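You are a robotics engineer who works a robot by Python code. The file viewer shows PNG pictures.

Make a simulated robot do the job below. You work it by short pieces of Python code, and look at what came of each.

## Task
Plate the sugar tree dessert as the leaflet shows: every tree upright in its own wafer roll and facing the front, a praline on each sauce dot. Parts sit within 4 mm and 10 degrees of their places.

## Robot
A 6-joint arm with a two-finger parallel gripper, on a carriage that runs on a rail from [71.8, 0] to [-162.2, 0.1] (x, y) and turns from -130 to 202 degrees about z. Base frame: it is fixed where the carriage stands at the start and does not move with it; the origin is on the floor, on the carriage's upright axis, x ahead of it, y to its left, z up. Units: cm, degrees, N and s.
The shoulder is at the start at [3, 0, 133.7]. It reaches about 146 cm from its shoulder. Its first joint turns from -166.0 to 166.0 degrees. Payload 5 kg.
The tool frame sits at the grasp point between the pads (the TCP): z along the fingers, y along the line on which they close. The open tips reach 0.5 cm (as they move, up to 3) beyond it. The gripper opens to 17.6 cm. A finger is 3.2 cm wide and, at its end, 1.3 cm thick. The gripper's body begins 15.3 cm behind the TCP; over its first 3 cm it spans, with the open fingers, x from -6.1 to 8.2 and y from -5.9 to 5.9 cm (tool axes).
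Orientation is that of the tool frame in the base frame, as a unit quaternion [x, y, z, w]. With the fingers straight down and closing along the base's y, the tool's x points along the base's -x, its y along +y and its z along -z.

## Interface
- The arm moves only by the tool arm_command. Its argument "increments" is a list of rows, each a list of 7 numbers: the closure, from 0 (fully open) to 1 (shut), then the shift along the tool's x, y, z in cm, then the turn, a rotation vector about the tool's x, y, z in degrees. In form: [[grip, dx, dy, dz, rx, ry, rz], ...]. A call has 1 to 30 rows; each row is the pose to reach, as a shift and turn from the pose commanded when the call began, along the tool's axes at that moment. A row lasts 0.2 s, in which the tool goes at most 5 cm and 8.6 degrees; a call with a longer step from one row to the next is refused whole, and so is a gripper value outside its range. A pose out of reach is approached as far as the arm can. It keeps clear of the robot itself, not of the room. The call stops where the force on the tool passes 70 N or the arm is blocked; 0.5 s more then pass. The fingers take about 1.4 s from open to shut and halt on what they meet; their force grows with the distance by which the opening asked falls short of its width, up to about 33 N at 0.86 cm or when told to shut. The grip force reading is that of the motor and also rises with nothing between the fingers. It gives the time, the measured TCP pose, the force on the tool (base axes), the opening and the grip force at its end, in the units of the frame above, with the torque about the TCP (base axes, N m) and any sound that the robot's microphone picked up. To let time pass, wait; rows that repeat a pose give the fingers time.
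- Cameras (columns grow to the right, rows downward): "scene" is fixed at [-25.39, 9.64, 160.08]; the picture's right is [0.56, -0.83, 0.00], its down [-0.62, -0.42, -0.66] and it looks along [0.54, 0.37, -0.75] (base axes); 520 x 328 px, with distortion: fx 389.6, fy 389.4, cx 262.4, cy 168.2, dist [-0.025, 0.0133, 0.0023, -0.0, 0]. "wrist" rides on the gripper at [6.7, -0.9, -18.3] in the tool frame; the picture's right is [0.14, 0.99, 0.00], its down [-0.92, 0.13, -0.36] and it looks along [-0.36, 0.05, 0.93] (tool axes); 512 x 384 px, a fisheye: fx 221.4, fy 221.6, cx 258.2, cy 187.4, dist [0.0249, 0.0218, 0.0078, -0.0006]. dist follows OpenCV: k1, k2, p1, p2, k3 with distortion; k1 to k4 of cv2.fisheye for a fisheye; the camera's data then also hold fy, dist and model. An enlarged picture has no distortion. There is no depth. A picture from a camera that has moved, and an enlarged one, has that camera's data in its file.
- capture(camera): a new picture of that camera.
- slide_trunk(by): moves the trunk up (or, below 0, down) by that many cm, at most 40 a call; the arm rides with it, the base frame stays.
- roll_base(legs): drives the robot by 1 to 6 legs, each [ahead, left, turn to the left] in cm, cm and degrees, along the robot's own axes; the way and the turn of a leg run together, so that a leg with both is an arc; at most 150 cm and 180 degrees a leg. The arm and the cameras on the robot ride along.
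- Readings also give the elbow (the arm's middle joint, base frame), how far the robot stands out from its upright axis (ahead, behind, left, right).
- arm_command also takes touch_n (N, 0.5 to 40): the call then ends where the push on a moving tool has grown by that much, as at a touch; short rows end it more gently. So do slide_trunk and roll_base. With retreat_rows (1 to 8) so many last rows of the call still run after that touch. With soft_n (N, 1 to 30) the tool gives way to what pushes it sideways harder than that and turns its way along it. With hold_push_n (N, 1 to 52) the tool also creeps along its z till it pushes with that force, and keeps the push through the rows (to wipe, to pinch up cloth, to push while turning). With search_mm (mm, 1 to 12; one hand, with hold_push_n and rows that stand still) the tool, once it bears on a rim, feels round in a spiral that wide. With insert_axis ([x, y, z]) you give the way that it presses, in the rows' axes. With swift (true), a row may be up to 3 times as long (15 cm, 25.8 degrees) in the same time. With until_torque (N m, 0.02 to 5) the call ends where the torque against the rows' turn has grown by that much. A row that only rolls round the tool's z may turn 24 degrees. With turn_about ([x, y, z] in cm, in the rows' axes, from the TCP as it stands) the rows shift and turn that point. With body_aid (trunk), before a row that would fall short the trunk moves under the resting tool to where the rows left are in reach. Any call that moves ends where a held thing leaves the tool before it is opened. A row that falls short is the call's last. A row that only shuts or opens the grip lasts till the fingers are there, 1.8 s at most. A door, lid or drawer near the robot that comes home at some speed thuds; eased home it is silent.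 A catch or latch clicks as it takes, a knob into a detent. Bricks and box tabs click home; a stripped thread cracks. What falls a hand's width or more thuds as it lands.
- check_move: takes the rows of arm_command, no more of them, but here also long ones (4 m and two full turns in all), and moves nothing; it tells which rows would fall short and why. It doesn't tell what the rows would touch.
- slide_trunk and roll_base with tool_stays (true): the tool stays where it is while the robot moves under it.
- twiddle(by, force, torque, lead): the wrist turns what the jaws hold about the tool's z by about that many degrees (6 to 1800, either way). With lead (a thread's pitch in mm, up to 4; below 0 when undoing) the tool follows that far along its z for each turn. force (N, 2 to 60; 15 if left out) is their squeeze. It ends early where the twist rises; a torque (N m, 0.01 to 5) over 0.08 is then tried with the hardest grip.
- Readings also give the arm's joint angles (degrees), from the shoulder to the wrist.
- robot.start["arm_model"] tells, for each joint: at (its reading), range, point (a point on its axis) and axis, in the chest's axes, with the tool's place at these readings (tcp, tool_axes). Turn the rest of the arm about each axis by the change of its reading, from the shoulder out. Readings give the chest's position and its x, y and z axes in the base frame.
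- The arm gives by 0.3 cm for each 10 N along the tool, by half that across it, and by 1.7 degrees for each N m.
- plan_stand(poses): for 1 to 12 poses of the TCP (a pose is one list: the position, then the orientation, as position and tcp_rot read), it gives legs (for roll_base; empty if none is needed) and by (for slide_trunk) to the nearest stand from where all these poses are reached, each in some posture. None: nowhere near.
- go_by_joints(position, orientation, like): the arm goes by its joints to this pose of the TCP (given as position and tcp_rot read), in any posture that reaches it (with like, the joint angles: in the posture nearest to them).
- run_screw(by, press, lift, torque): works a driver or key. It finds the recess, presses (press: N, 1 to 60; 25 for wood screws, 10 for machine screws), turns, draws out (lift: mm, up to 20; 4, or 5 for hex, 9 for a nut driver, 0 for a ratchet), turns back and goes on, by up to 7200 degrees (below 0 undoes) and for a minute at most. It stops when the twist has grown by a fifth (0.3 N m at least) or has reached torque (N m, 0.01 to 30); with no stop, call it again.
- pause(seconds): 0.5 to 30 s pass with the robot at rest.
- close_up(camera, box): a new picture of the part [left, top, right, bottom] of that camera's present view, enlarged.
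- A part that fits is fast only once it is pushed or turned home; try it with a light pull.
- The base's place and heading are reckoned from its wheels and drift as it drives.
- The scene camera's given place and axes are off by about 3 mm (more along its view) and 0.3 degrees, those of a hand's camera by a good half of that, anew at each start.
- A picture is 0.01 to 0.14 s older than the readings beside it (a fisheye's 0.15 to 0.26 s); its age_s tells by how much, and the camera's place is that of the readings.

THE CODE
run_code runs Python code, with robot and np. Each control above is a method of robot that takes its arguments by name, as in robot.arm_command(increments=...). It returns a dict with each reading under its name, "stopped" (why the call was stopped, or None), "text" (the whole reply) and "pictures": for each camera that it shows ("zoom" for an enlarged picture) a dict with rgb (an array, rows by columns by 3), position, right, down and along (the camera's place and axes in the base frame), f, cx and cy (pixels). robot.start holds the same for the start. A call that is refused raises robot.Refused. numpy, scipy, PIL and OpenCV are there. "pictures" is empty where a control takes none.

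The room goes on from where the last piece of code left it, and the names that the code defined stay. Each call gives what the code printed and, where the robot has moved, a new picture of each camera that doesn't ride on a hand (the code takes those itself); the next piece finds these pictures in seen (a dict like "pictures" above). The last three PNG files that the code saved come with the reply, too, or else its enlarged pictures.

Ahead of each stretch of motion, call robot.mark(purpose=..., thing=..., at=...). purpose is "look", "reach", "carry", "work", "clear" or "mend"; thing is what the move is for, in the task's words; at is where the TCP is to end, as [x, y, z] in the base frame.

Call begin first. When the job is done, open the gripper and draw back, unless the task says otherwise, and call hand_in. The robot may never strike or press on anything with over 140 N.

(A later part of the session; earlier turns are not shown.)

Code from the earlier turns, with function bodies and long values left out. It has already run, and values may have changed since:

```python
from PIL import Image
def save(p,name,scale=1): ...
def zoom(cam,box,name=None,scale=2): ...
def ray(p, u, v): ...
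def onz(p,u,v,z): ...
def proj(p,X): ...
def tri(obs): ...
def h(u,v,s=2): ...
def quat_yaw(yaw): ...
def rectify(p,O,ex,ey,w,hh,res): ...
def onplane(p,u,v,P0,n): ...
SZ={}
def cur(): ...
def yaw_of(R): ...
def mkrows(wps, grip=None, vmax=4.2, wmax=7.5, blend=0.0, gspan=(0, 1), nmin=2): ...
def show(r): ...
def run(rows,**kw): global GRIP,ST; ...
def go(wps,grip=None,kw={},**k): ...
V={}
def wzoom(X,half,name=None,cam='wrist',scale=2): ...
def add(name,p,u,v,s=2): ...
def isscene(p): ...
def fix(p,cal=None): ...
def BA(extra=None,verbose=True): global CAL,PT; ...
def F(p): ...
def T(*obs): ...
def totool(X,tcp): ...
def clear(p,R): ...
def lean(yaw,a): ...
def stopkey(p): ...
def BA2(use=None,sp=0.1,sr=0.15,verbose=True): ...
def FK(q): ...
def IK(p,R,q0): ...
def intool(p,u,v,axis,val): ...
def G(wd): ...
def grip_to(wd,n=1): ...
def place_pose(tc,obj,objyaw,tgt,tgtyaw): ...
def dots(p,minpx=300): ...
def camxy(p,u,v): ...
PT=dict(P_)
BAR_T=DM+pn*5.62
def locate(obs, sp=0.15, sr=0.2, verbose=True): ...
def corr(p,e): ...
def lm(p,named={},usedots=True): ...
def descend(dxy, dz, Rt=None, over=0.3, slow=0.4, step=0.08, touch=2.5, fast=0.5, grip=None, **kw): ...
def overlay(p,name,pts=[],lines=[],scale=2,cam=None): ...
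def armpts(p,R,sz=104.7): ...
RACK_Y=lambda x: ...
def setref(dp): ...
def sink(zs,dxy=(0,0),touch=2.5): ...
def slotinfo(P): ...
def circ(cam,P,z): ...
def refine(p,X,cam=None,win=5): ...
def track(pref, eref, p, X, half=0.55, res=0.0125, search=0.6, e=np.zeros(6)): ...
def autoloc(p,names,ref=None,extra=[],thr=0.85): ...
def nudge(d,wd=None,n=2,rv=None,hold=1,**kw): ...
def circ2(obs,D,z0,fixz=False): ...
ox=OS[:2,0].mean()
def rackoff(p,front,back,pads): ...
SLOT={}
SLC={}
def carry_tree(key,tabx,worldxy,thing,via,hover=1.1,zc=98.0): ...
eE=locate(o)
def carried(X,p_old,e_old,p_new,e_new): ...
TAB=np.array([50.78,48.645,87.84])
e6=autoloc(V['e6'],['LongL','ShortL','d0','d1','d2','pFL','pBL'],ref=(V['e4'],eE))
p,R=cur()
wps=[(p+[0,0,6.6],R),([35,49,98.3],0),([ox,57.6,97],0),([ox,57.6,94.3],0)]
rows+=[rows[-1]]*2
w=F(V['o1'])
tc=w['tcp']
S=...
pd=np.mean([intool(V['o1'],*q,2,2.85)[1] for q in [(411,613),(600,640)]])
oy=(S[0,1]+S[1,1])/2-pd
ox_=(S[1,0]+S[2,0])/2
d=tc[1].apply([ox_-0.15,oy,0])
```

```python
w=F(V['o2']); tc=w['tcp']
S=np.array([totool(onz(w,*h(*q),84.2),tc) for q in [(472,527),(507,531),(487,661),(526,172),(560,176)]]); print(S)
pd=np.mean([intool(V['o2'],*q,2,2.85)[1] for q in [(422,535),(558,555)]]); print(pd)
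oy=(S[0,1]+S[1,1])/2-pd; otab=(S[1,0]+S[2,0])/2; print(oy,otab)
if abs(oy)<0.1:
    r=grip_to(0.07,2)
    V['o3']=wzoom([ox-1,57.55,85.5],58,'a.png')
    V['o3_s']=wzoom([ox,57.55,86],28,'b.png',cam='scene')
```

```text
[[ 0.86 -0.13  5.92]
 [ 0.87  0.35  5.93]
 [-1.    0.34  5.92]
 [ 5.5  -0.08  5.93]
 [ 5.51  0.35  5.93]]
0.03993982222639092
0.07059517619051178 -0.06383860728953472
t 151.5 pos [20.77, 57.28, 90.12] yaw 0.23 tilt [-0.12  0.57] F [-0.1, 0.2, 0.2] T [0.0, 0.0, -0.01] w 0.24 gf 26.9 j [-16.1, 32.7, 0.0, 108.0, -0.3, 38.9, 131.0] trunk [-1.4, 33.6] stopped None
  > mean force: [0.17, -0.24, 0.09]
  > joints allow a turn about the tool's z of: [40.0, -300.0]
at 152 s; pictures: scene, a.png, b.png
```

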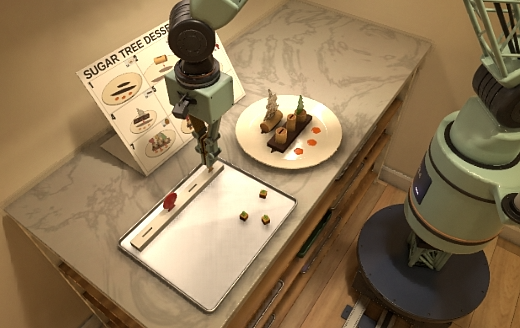

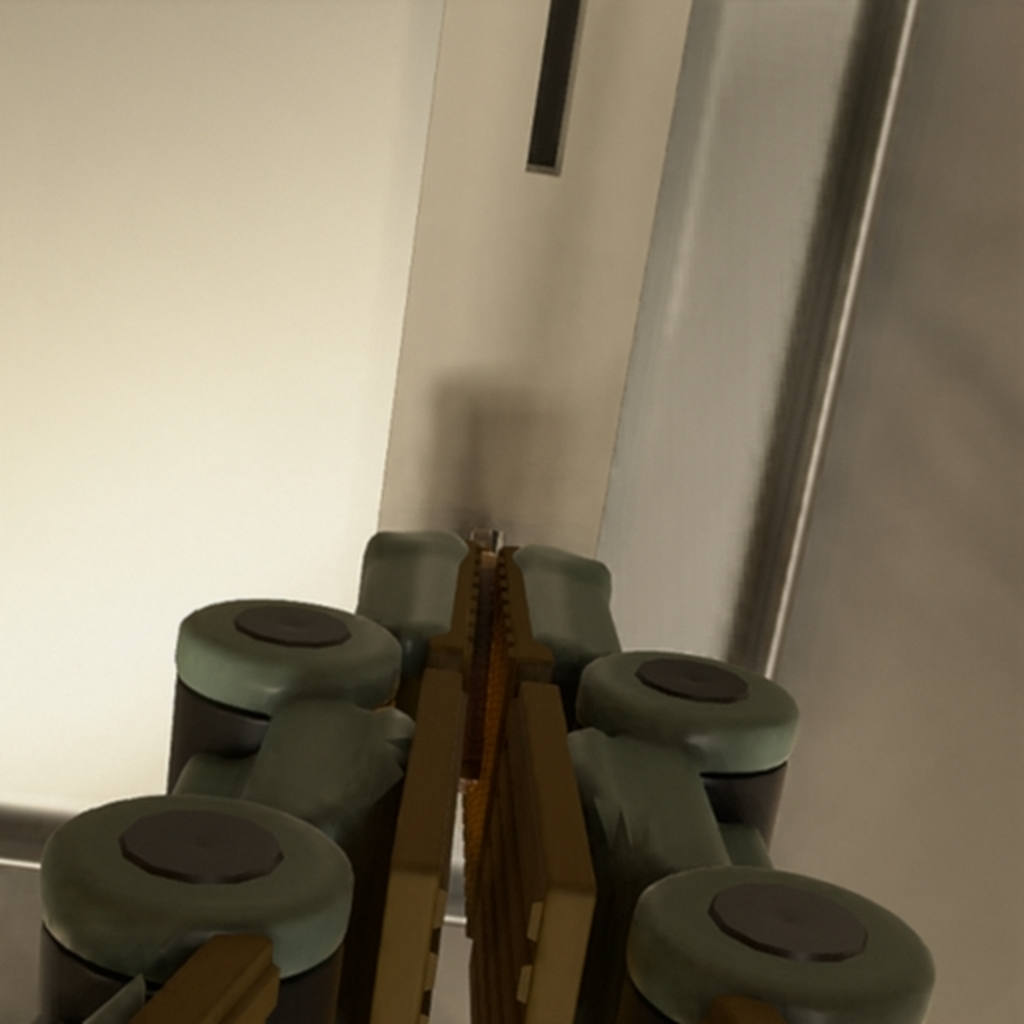

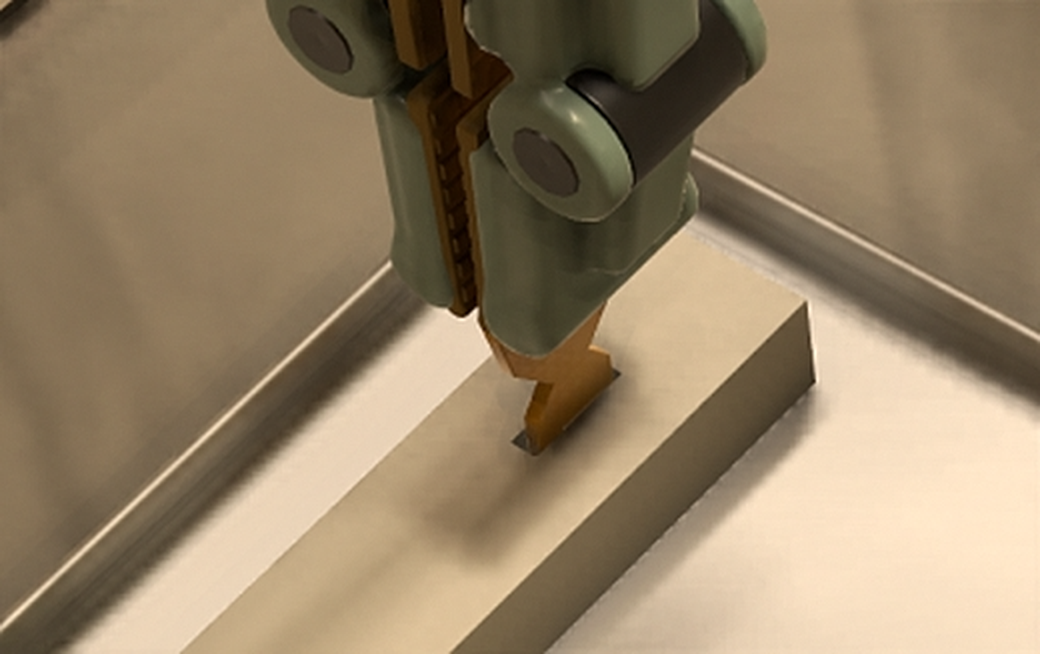

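```python
r=carry_tree('thin',otab,[ox+otab,57.5],'orange sugar tree',[[24,53,98],[34,48.7,100]],zc=100.0)
V['o4']=wzoom([44,47.5,84.5],88,'a.png')
V['o4b']=wzoom(SLOT['thin'][0]+[-1.2,0,0],32,'b.png')
V['o4_s']=wzoom(SLOT['thin'][0]+[0,0,1.5],18,'c.png',cam='scene')
eO=autoloc(V['o4'],['LongL','ShortL','d0','d1','d2','pFL','pBL'],ref=(V['e4'],eE))
```

```text
[45.33 48.67 97.62] 16 every row is in reach
t 154.9 pos [45.24, 48.55, 97.59] yaw 0.34 tilt [0.11 0.23] F [0.8, 1.1, 0.3] T [0.0, 0.01, -0.01] w 0.24 gf 26.5 j [-1.7, 14.2, 0.0, 130.2, -0.3, 35.5, 116.6] trunk [-1.4, 33.6] stopped None
  > mean force: [-0.04, 0.15, -0.61]
  > joints allow a turn about the tool's z of: [50.0, -290.0]
skip d0 0.53
skip d1 0.62
skip d2 0.47
locate [ 0.02 -0.17  0.07 -0.05  0.01  0.02] res mm [0.09 0.05 0.03 0.14]
at 155 s; pictures: scene, a.png, b.png, c.png
```

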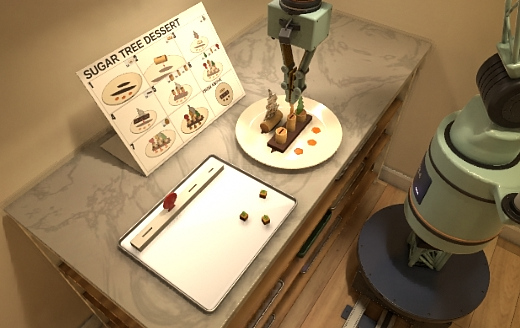

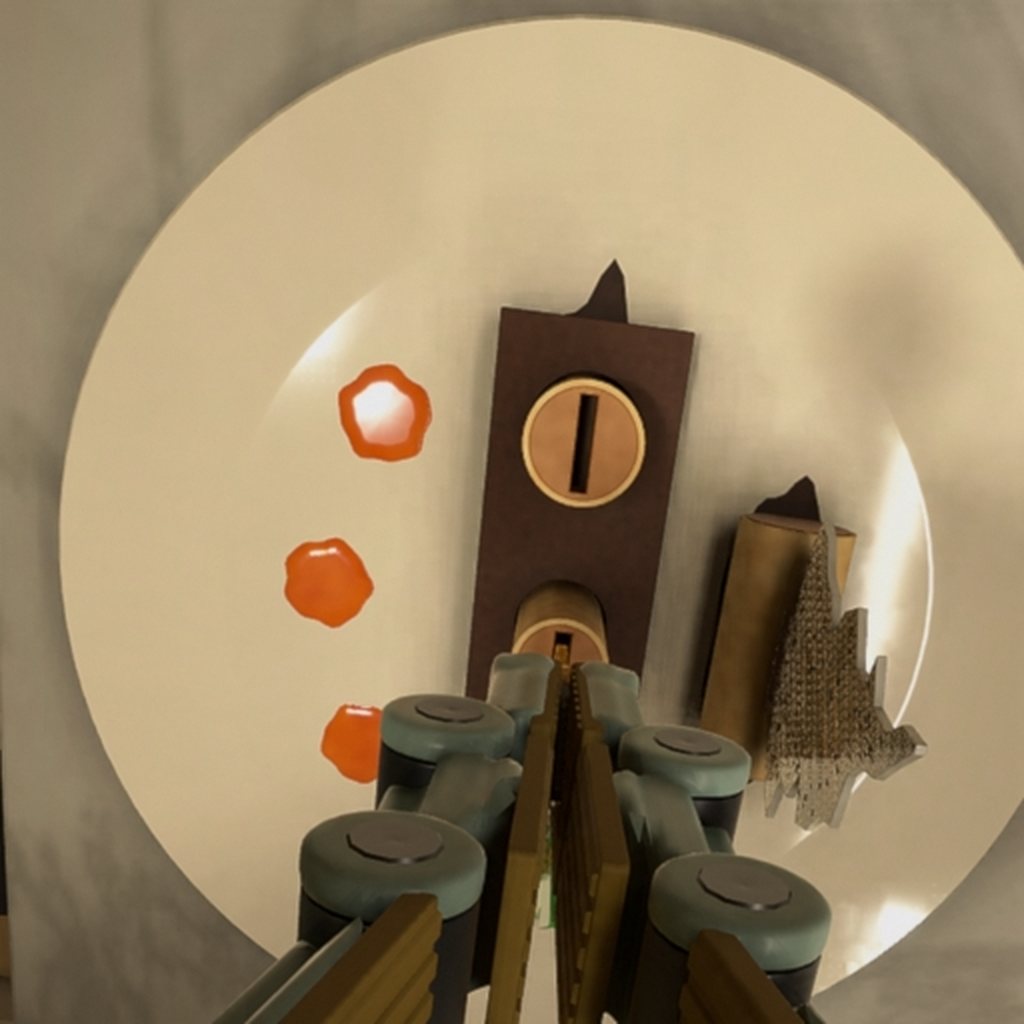

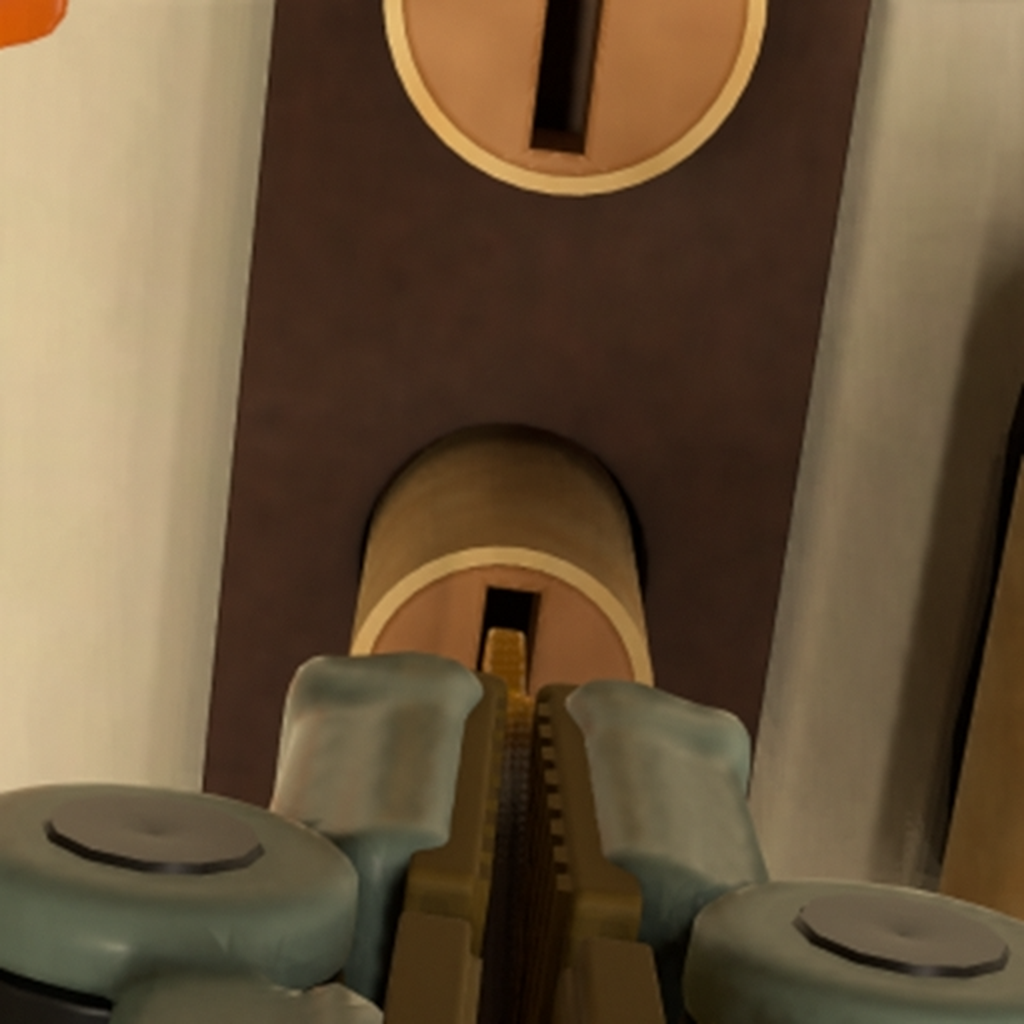

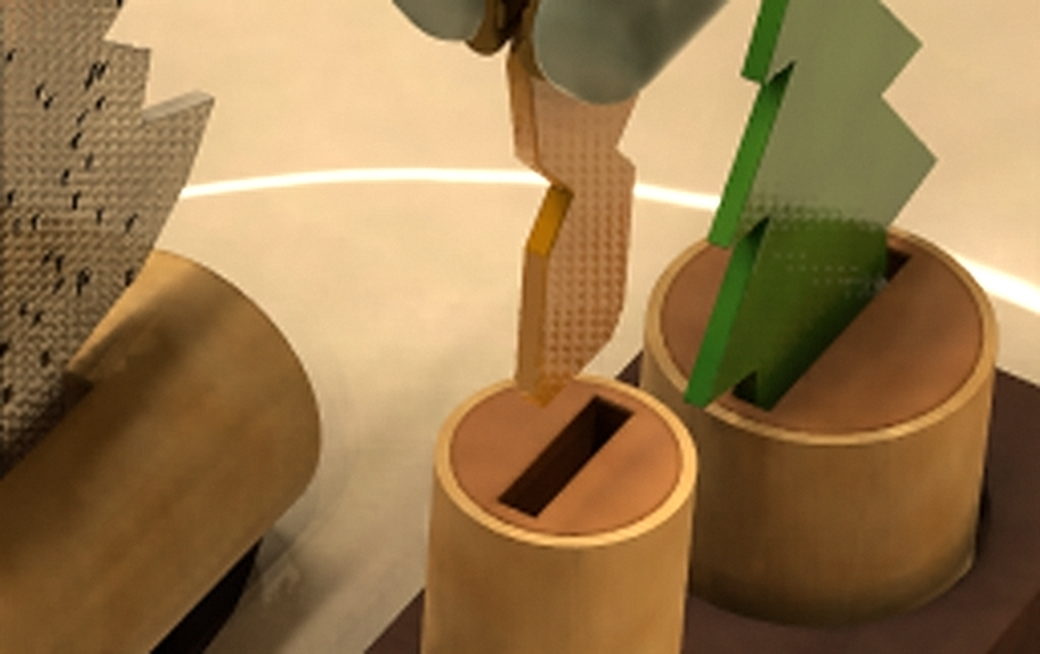

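```python
PT['mS']=np.array([40.03,48.495,87.97])
SLC['med']=np.array([[38.86,48.70,87.97],[38.87,48.25,87.97],[41.2,48.31,87.97],[41.19,48.76,87.97]]); SLOT['med']=slotinfo(SLC['med'])
w=corr(V['o4b'],eO); s=F(V['o4_s'])
print('slot FL',tri([(w,*h(486,586)),(s,*h(536,517))]),'BL',tri([(w,*h(541,592)),(s,*h(497,501))]))
print('slot by scene',[onz(s,*h(*q),89.14) for q in [(497,501),(536,517),(635,413),(597,396)]])
print('med',[onz(w,*h(*q),87.97) for q in [(529,149),(584,155)]])
A=tri([(w,*h(488,629)),(s,*h(538,385))]); B=tri([(w,*h(523,632)),(s,*h(515,378))]); print('tab',A,B)
yb=A[0][1]
Image.fromarray(rectify(s,np.array([42.5,yb,88.0]),np.array([1.,0,0]),np.array([0,0,1.]),6,6,0.0075)).save('c.png')
```

```text
slot FL (array([44.49, 48.44, 89.16]), [0.005, 0.005]) BL (array([44.48, 48.87, 89.14]), [0.001, 0.001])
slot by scene [array([44.49, 48.87, 89.14]), array([44.5 , 48.45, 89.14]), array([46.31, 48.45, 89.14]), array([46.31, 48.88, 89.14])]
med [array([41.23, 48.31, 87.97]), array([41.21, 48.75, 87.97])]
tab (array([44.41, 48.46, 90.84]), [0.018, 0.018]) (array([44.41, 48.72, 90.8 ]), [0.011, 0.011])
at 155 s; pictures: c.png
```

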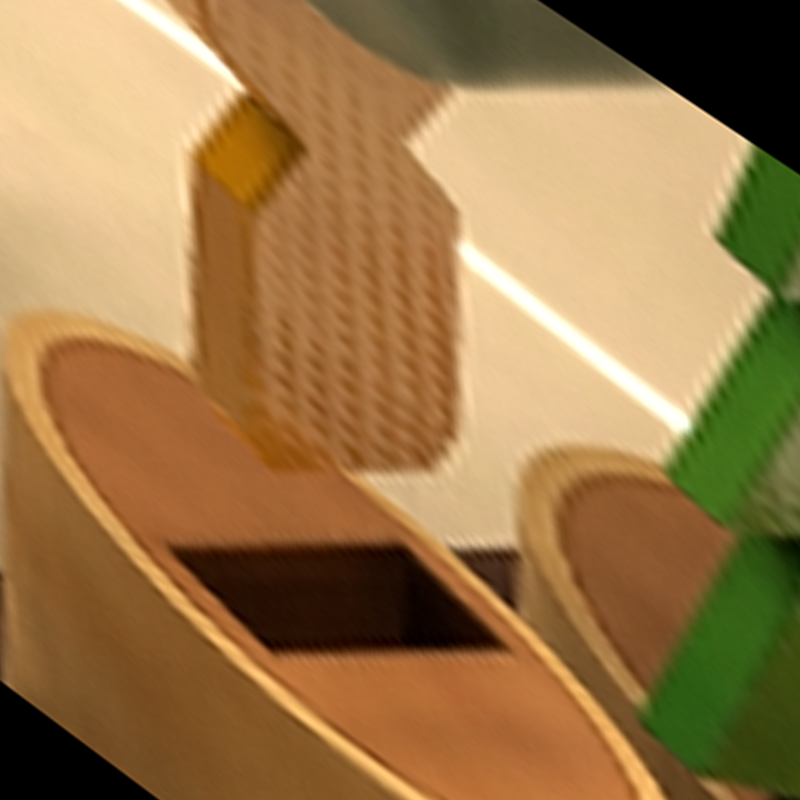

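```python
TAB=np.array([45.19,48.585,90.47]); SL_=np.array([45.40,48.66,89.14])
r=nudge([0.19,0.06,-1.0],n=3,hold=2)
V['o5']=wzoom([44,47.5,84.5],88)
V['o5b']=wzoom(SLOT['thin'][0]+[-1.2,0,0],28,'a.png')
V['o5_s']=wzoom(SLOT['thin'][0]+[0,0,1.2],18,'b.png',cam='scene')
e5=autoloc(V['o5'],['LongL','ShortL','d0','d1','pFL','pBL','mS'],ref=(V['o4'],eO))
print('tab now',carried(TAB,V['o4'],eO,V['o5'],e5),SL_)
```

```text
t 156.0 pos [45.58, 48.64, 96.59] yaw 0.23 tilt [0.11 0.23] F [-0.9, -0.5, -0.2] T [-0.01, 0.01, -0.02] w 0.24 gf 26.5 j [-1.4, 14.9, 0.0, 130.9, -0.2, 34.1, 116.3] trunk [-1.4, 33.6] stopped None
  > mean force: [-0.1, 0.17, -0.36]
  > joints allow a turn about the tool's z of: [50.0, -290.0]
locate [ 0.14  0.16 -0.01  0.05  0.13 -0.12] res mm [0.01 0.01 0.13 0.03 0.06 0.1  0.72]
tab now [45.48 48.67 89.49] [45.4  48.66 89.14]
at 156 s; pictures: scene, a.png, b.png
```

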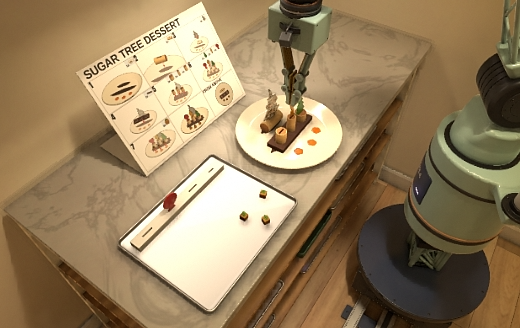

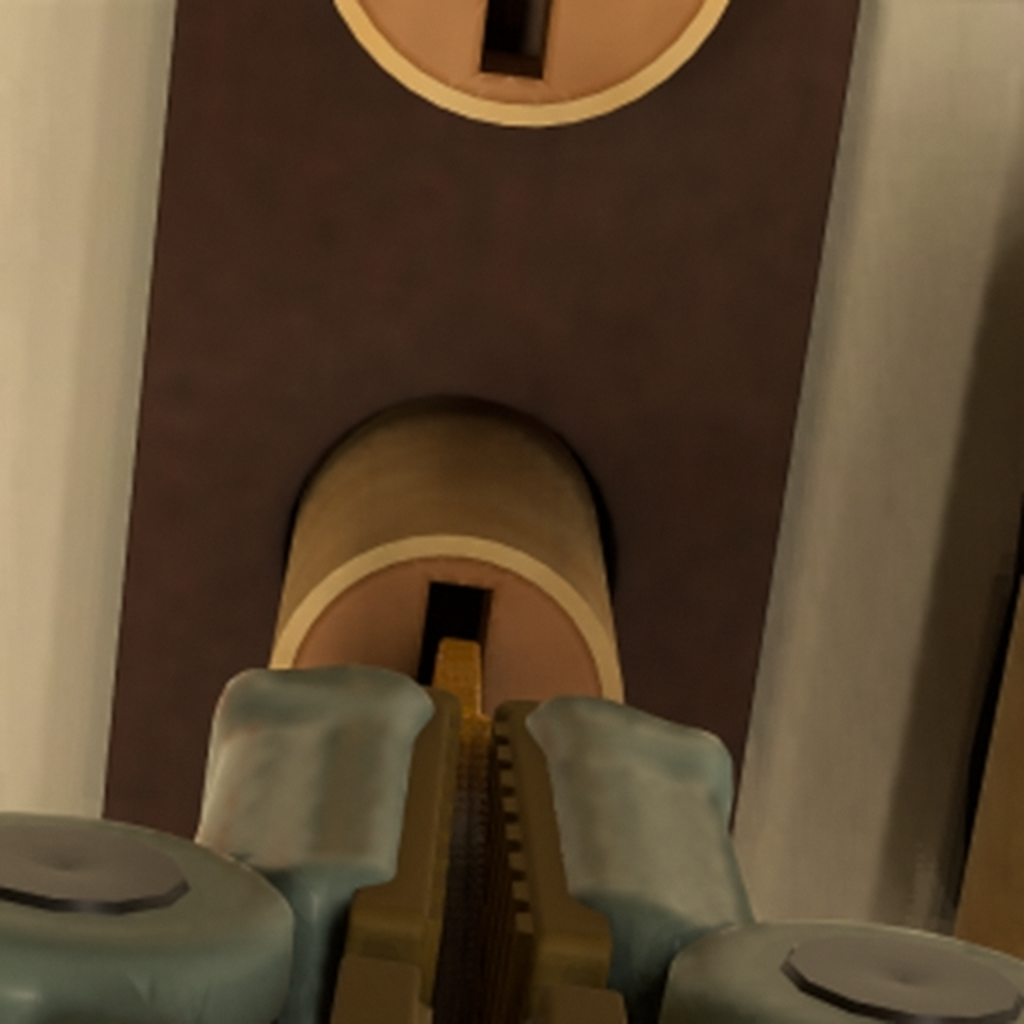

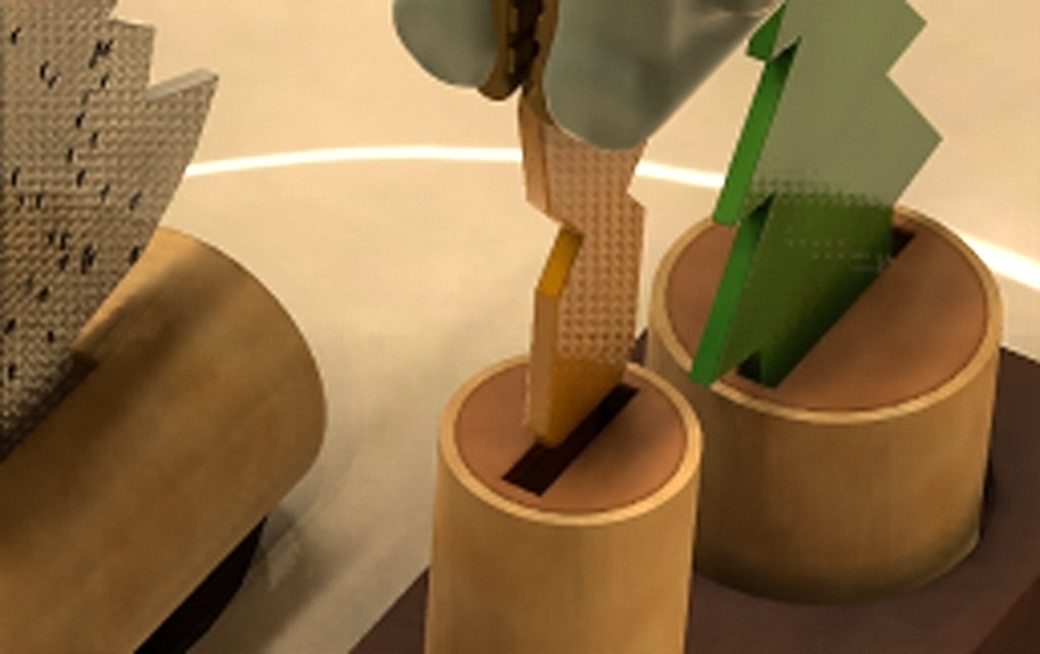

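```python
r=sink([0.15,0.3,0.45,0.65,0.9,1.15,1.4,1.55]+list(np.arange(1.65,2.45,0.08)),dxy=(-0.02,0),touch=3)
V['o6']=wzoom([44,47.5,84.5],88)
V['o6b']=wzoom(SLOT['thin'][0]+[-1.2,0,0],28,'a.png')
V['o6_s']=wzoom(SLOT['thin'][0]+[0,0,0.5],20,'b.png',cam='scene')
e6=autoloc(V['o6'],['LongL','ShortL','d0','d1','pFL','pBL'],ref=(V['o4'],eO))
print('tab now',carried(TAB,V['o4'],eO,V['o6'],e6),SL_)
```

```text
t 159.1 pos [45.56, 48.67, 94.92] yaw 0.23 tilt [0.11 0.11] F [0.7, 0.3, 0.3] T [0.0, 0.01, 0.01] w 0.24 gf 26.6 j [-1.5, 16.4, 0.0, 131.8, -0.2, 31.8, 116.4] trunk [-1.4, 33.6] stopped stopped in row 13: the force on the tool changed by as much as was asked; the commanded pose now lies on the row's line, as far along as the tool got
  > joints allow a turn about the tool's z of: [50.0, -290.0]
  > stopped in row 13: the force on the tool changed by as much as was asked; the commanded pose now lies on the row's line, as far along as the tool got
went down 1.6700000000000017
locate [-0.06 -0.04  0.03  0.    0.07  0.  ] res mm [0.04 0.07 0.09 0.05 0.02 0.03]
tab now [45.41 48.66 87.72] [45.4  48.66 89.14]
at 159 s; pictures: scene, a.png, b.png
```

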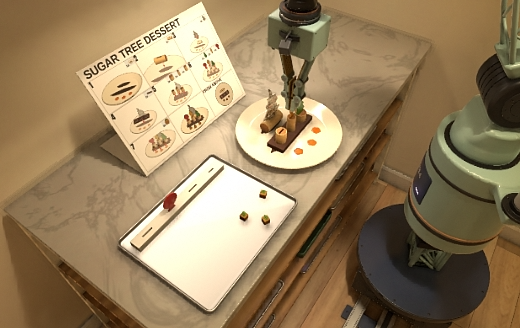

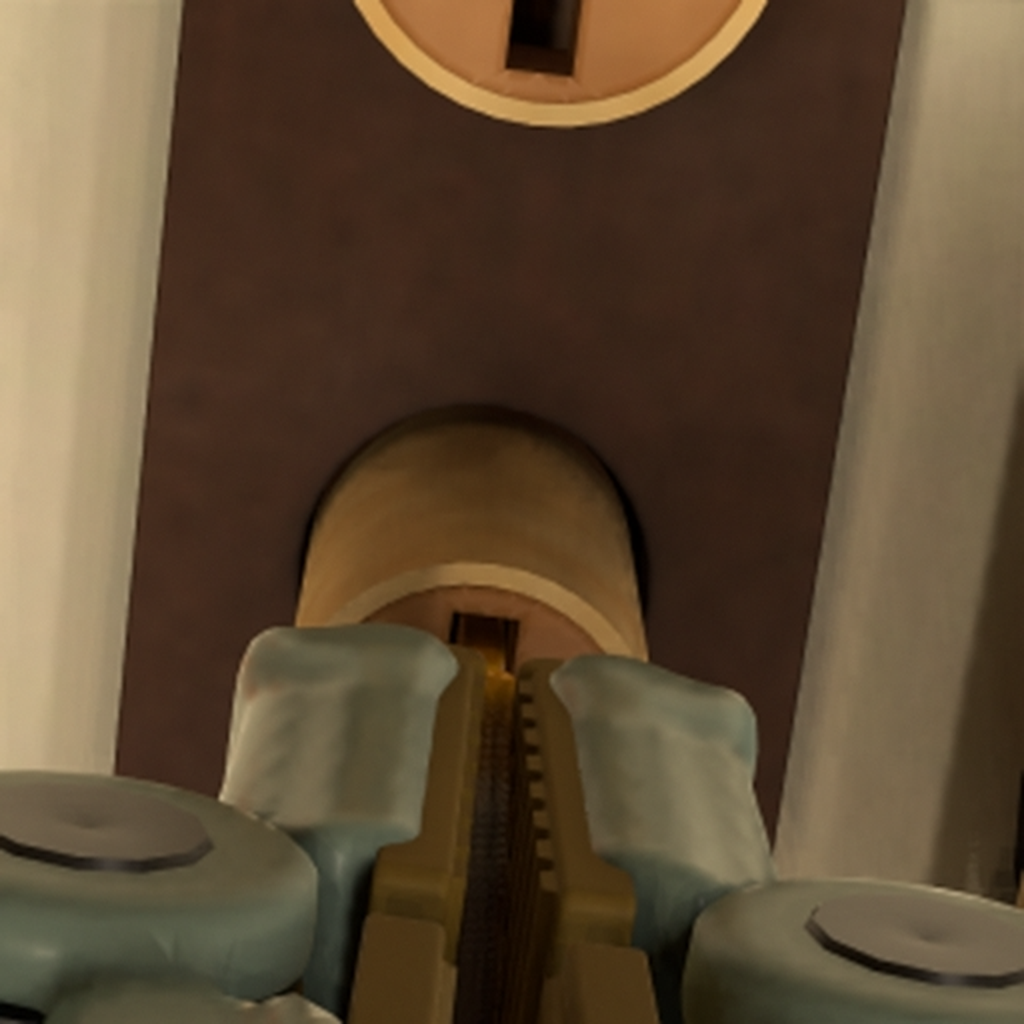

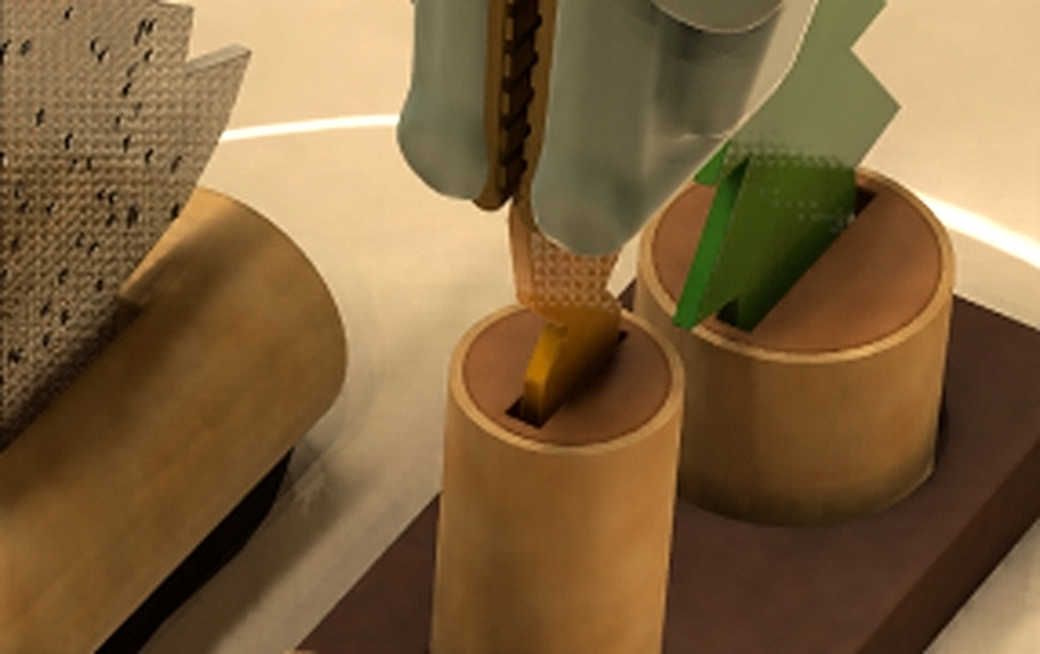

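```python
robot.mark(purpose='clear',thing='orange sugar tree',at=[45.5,48.7,100.5])
r=run([[G(wd),0,0,0,0,0,0] for wd in (0.45,1.0,2.2)])
p,R=cur(); rx=6.28
wps=[(p+[0,0,6.4],R),([34,49.2,100.3],0),([rx,57.6,96],0),([rx,57.6,93.2],0)]
rows=mkrows(wps,blend=2.0,vmax=4.0); rows+=[rows[-1]]*2; print(len(rows),robot.check_move(increments=rows)['text'])
robot.mark(purpose='reach',thing='red sugar tree',at=[rx,57.6,89.6])
r=run(rows)
V['r1']=wzoom([rx-1,57.55,86],60,'a.png')
SZ['orange_placed']=wzoom(BAR_T+[0,2,6.5],38,'b.png',cam='scene')
```

```text
t 160.5 pos [45.56, 48.68, 94.92] yaw 0.23 tilt [0.11 0.11] F [-0.1, 0.3, -0.1] T [-0.01, -0.03, 0.01] w 2.16 gf 0.2 j [-1.5, 16.4, 0.0, 131.8, -0.2, 31.8, 116.4] trunk [-1.4, 33.6] stopped None
  > mean force: [0.11, -0.16, -0.04]
  > joints allow a turn about the tool's z of: [50.0, -290.0]
17 every row is in reach
t 164.0 pos [6.2, 57.42, 93.37] yaw 0.11 tilt [-0.11  0.11] F [-0.3, -0.3, -0.2] T [0.06, 0.0, 0.0] w 2.23 gf 0.1 j [-23.6, 38.0, 0.0, 91.7, 0.0, 50.1, 138.4] trunk [-1.4, 33.6] stopped None
  > mean force: [0.16, -0.11, -1.63]
  > joints allow a turn about the tool's z of: [30.0, -310.0]
at 164 s; pictures: scene, a.png, b.png
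```

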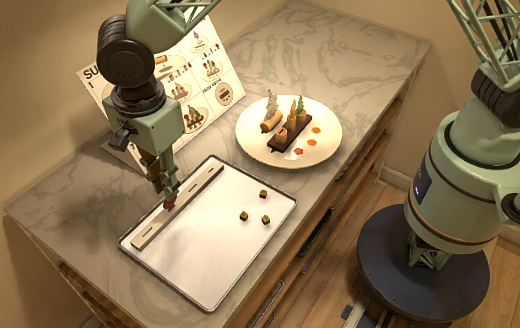

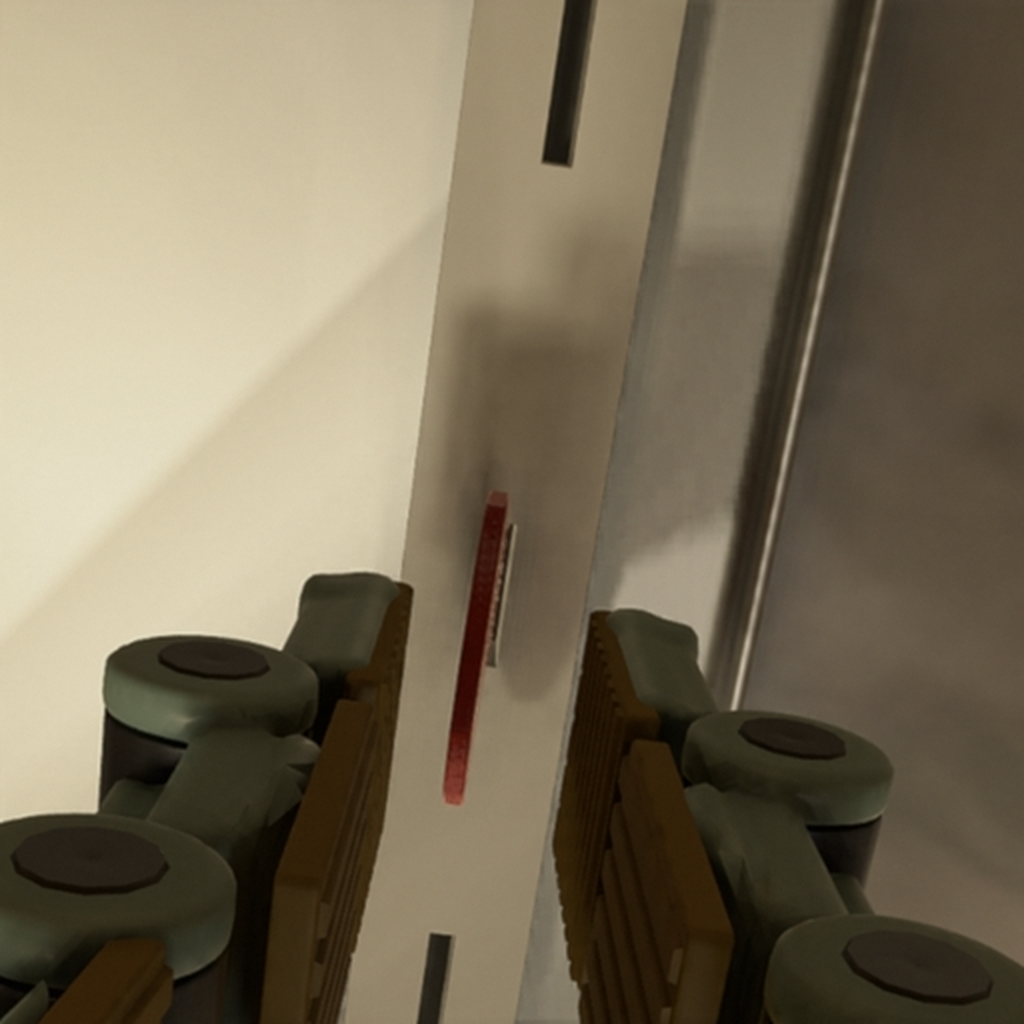

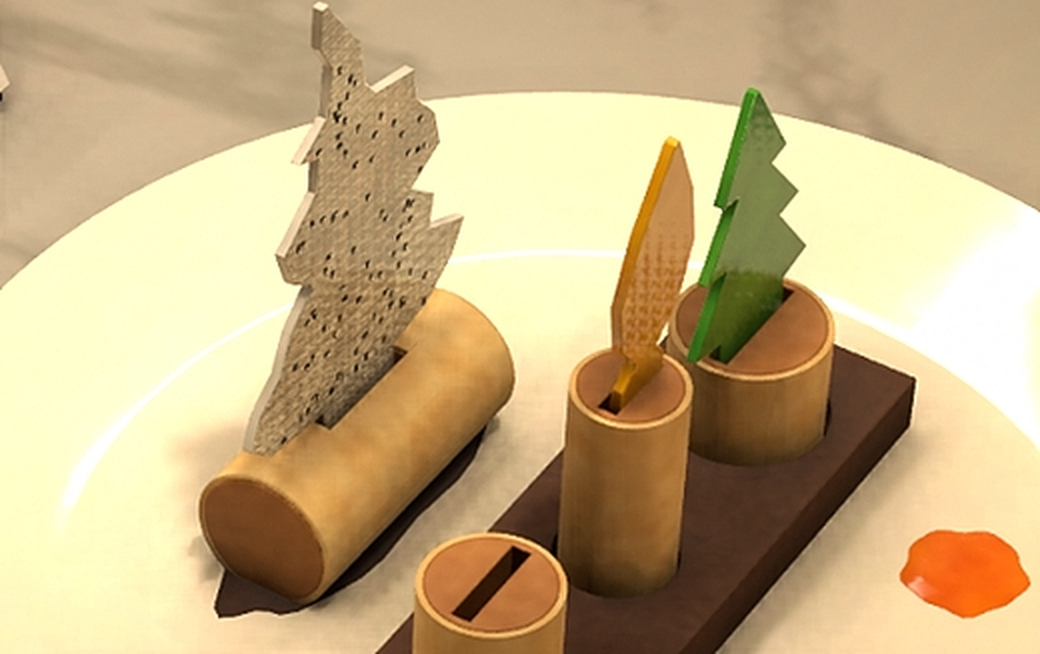

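```python
w=F(V['r1']); tc=w['tcp']
S=np.array([totool(onz(w,*h(*q),84.2),tc) for q in [(518,524),(497,667),(541,163),(572,167),(429,933),(454,936)]]); print(S)
pd=np.mean([intool(V['r1'],*q,2,2.85)[1] for q in [(413,589),(590,614)]]); print(pd)
oy=S[:2,1].mean()-0.22-pd; ox_=S[:2,0].mean()
d=tc[1].apply([ox_-0.05,oy,0]); print(d)
r=nudge([d[0],d[1],-3.75],wd=1.6,n=4,hold=2)
V['r2']=wzoom([rx-1,57.55,85.5],60,'a.png')
```

```text
[[ 0.99  0.38  9.17]
 [-1.4   0.38  9.17]
 [ 6.36 -0.06  9.18]
 [ 6.37  0.4   9.18]
 [-6.32 -0.12  9.16]
 [-6.32  0.32  9.16]]
0.04108468584038871
[ 0.25  0.12 -0.  ]
t 165.8 pos [6.51, 57.51, 89.55] yaw 0.11 tilt [-0.11 -0.  ] F [0.3, 0.7, -0.3] T [0.04, -0.02, 0.03] w 1.54 gf 0.1 j [-23.4, 39.9, 0.0, 93.1, 0.1, 47.0, 138.1] trunk [-1.4, 33.6] stopped None
  > mean force: [-0.23, 0.16, -0.08]
  > joints allow a turn about the tool's z of: [30.0, -310.0]
at 166 s; pictures: scene, a.png
```

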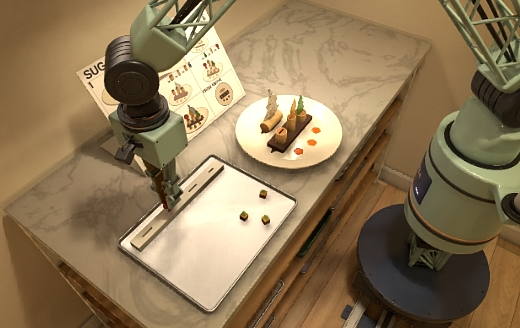

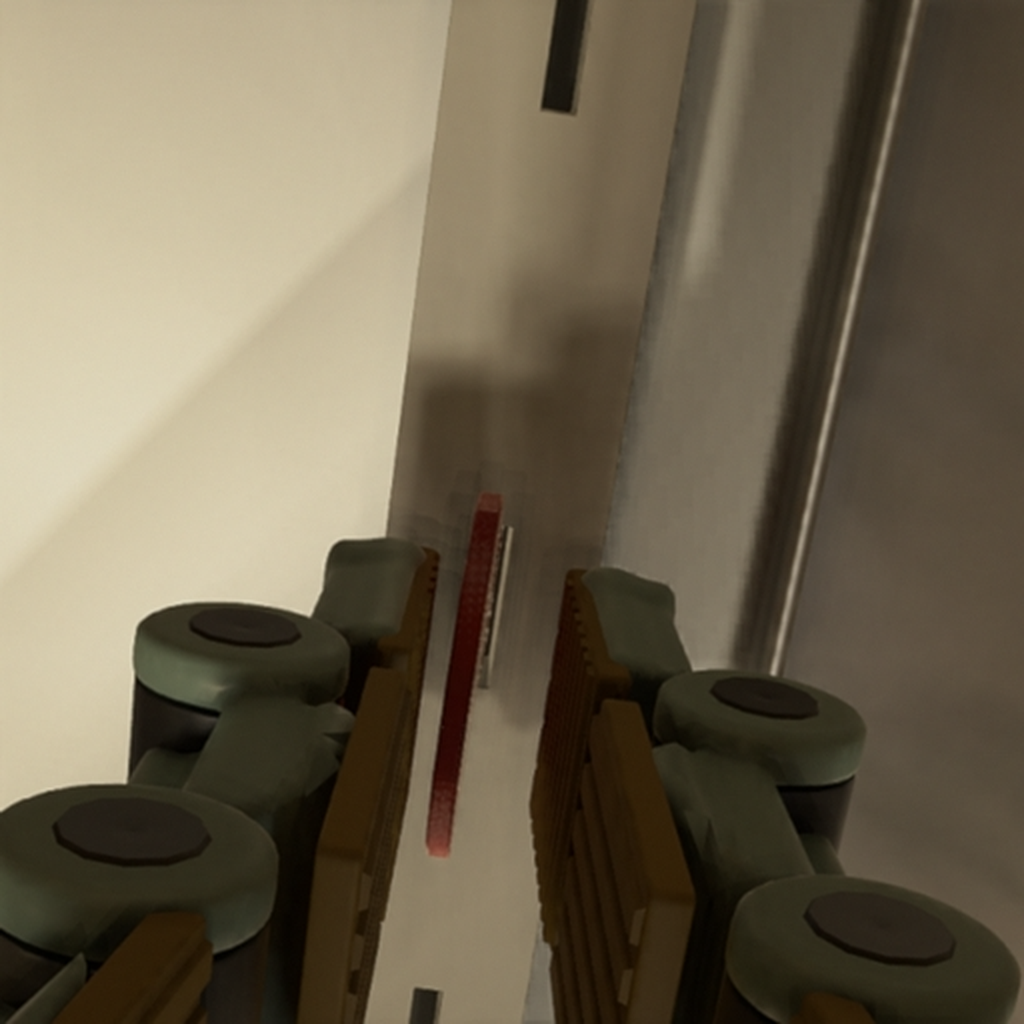

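```python
w=F(V['r2']); tc=w['tcp']
S=np.array([totool(onz(w,*h(*q),84.2),tc) for q in [(514,527),(489,688),(540,110),(577,115)]]); print(S)
pd=np.mean([intool(V['r2'],*q,2,2.85)[1] for q in [(440,554),(567,573)]])
oy=S[:2,1].mean()-0.22-pd; rtab=S[:2,0].mean(); print(pd,oy,rtab)
if abs(oy)<0.1:
    r=grip_to(0.07,2)
    V['r3']=wzoom([rx-1,57.55,85.5],60,'a.png')
    V['r3_s']=wzoom([rx,57.55,86],28,'b.png',cam='scene')
```

```text
[[ 1.27  0.23  5.35]
 [-1.09  0.21  5.35]
 [ 6.63 -0.21  5.36]
 [ 6.63  0.26  5.36]]
0.05840949750095026 -0.061590786577861795 0.09245681692913743
t 166.8 pos [6.51, 57.51, 89.55] yaw 0.11 tilt [-0.11 -0.  ] F [0.5, 0.1, 0.5] T [-0.03, 0.02, -0.02] w 0.22 gf 26.3 j [-23.4, 39.9, 0.0, 93.1, 0.1, 46.9, 138.1] trunk [-1.4, 33.6] stopped None
  > mean force: [-0.28, 0.12, -0.07]
  > joints allow a turn about the tool's z of: [30.0, -310.0]
at 167 s; pictures: scene, a.png, b.png
```

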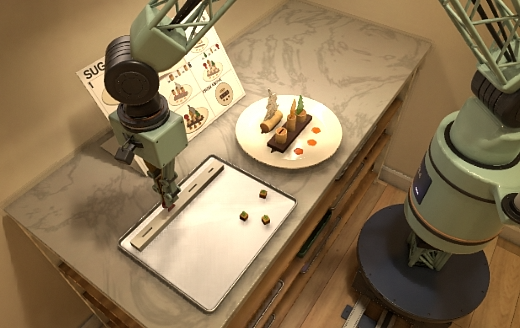

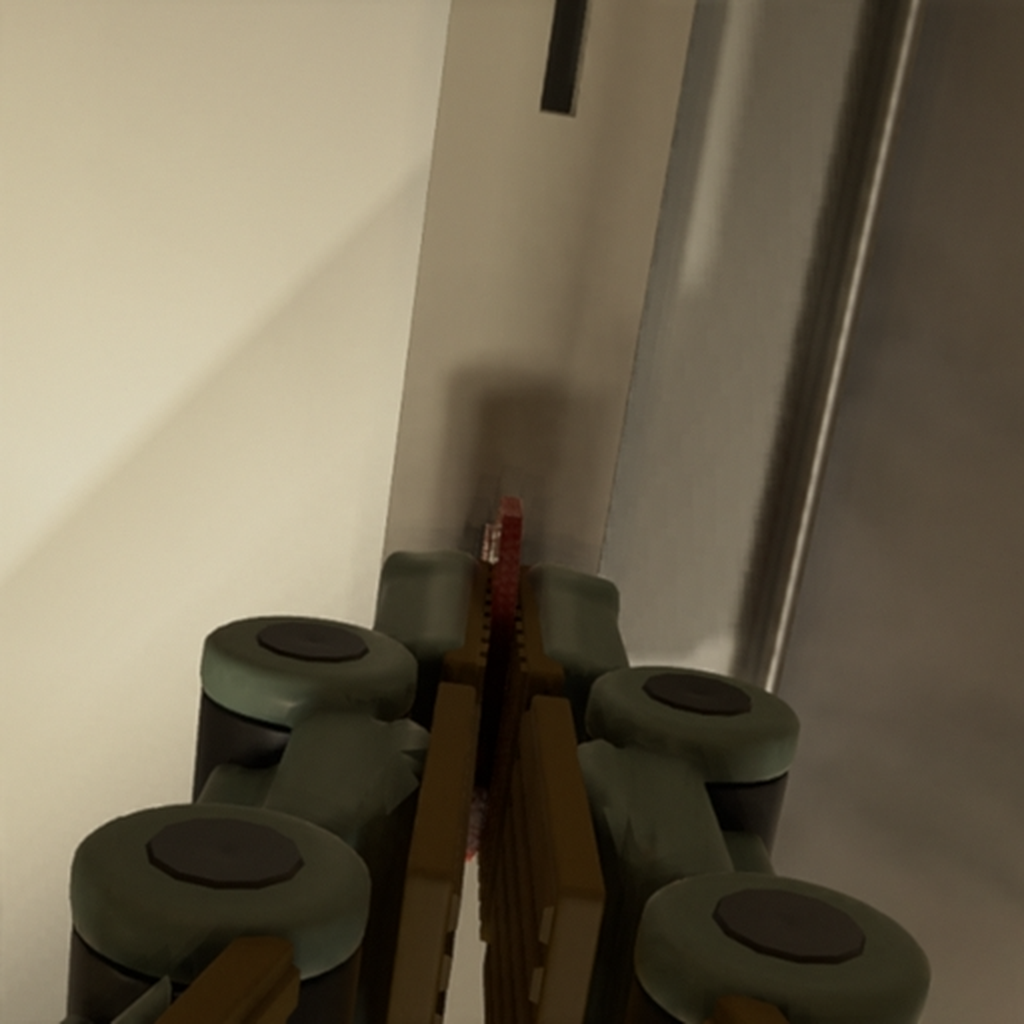

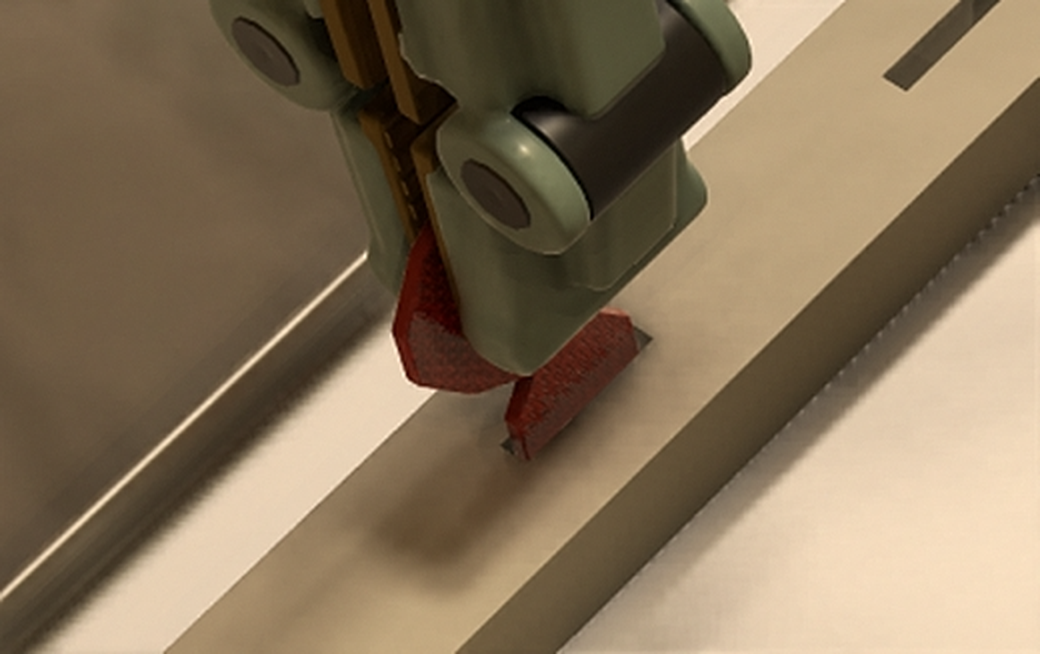

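```python
r=carry_tree('med',rtab+0.08,[rx+rtab,57.6],'red sugar tree',[[10,56,96.5],[32,48.5,98.3]],zc=98.3)
V['r4']=wzoom([42,47.5,84.5],90,'a.png')
V['r4b']=wzoom(SLOT['med'][0]+[-1.5,0,-0.5],34,'b.png')
V['r4_s']=wzoom(SLOT['med'][0]+[0,0,1.5],18,'c.png',cam='scene')
eR=autoloc(V['r4'],['LongL','ShortL','d0','d1','d2','pFL','pBL'],ref=(V['o4'],eO))
```

```text
[40.2  48.51 95.87] 18 every row is in reach
t 170.5 pos [40.16, 48.36, 95.81] yaw 1.60 tilt [-0.23 -0.  ] F [0.4, -0.5, -0.1] T [0.03, -0.01, 0.0] w 0.22 gf 26.8 j [-6.4, 17.1, 0.0, 128.6, 0.3, 34.2, 119.6] trunk [-1.4, 33.6] stopped None
  > mean force: [-0.51, 0.52, -0.43]
  > joints allow a turn about the tool's z of: [50.0, -290.0]
skip d0 0.48
skip d2 0.5
locate [ 0.05  0.02  0.04 -0.05  0.19 -0.01] res mm [0.2  0.22 0.07 1.42 1.64]
at 171 s; pictures: scene, a.png, b.png, c.png
```

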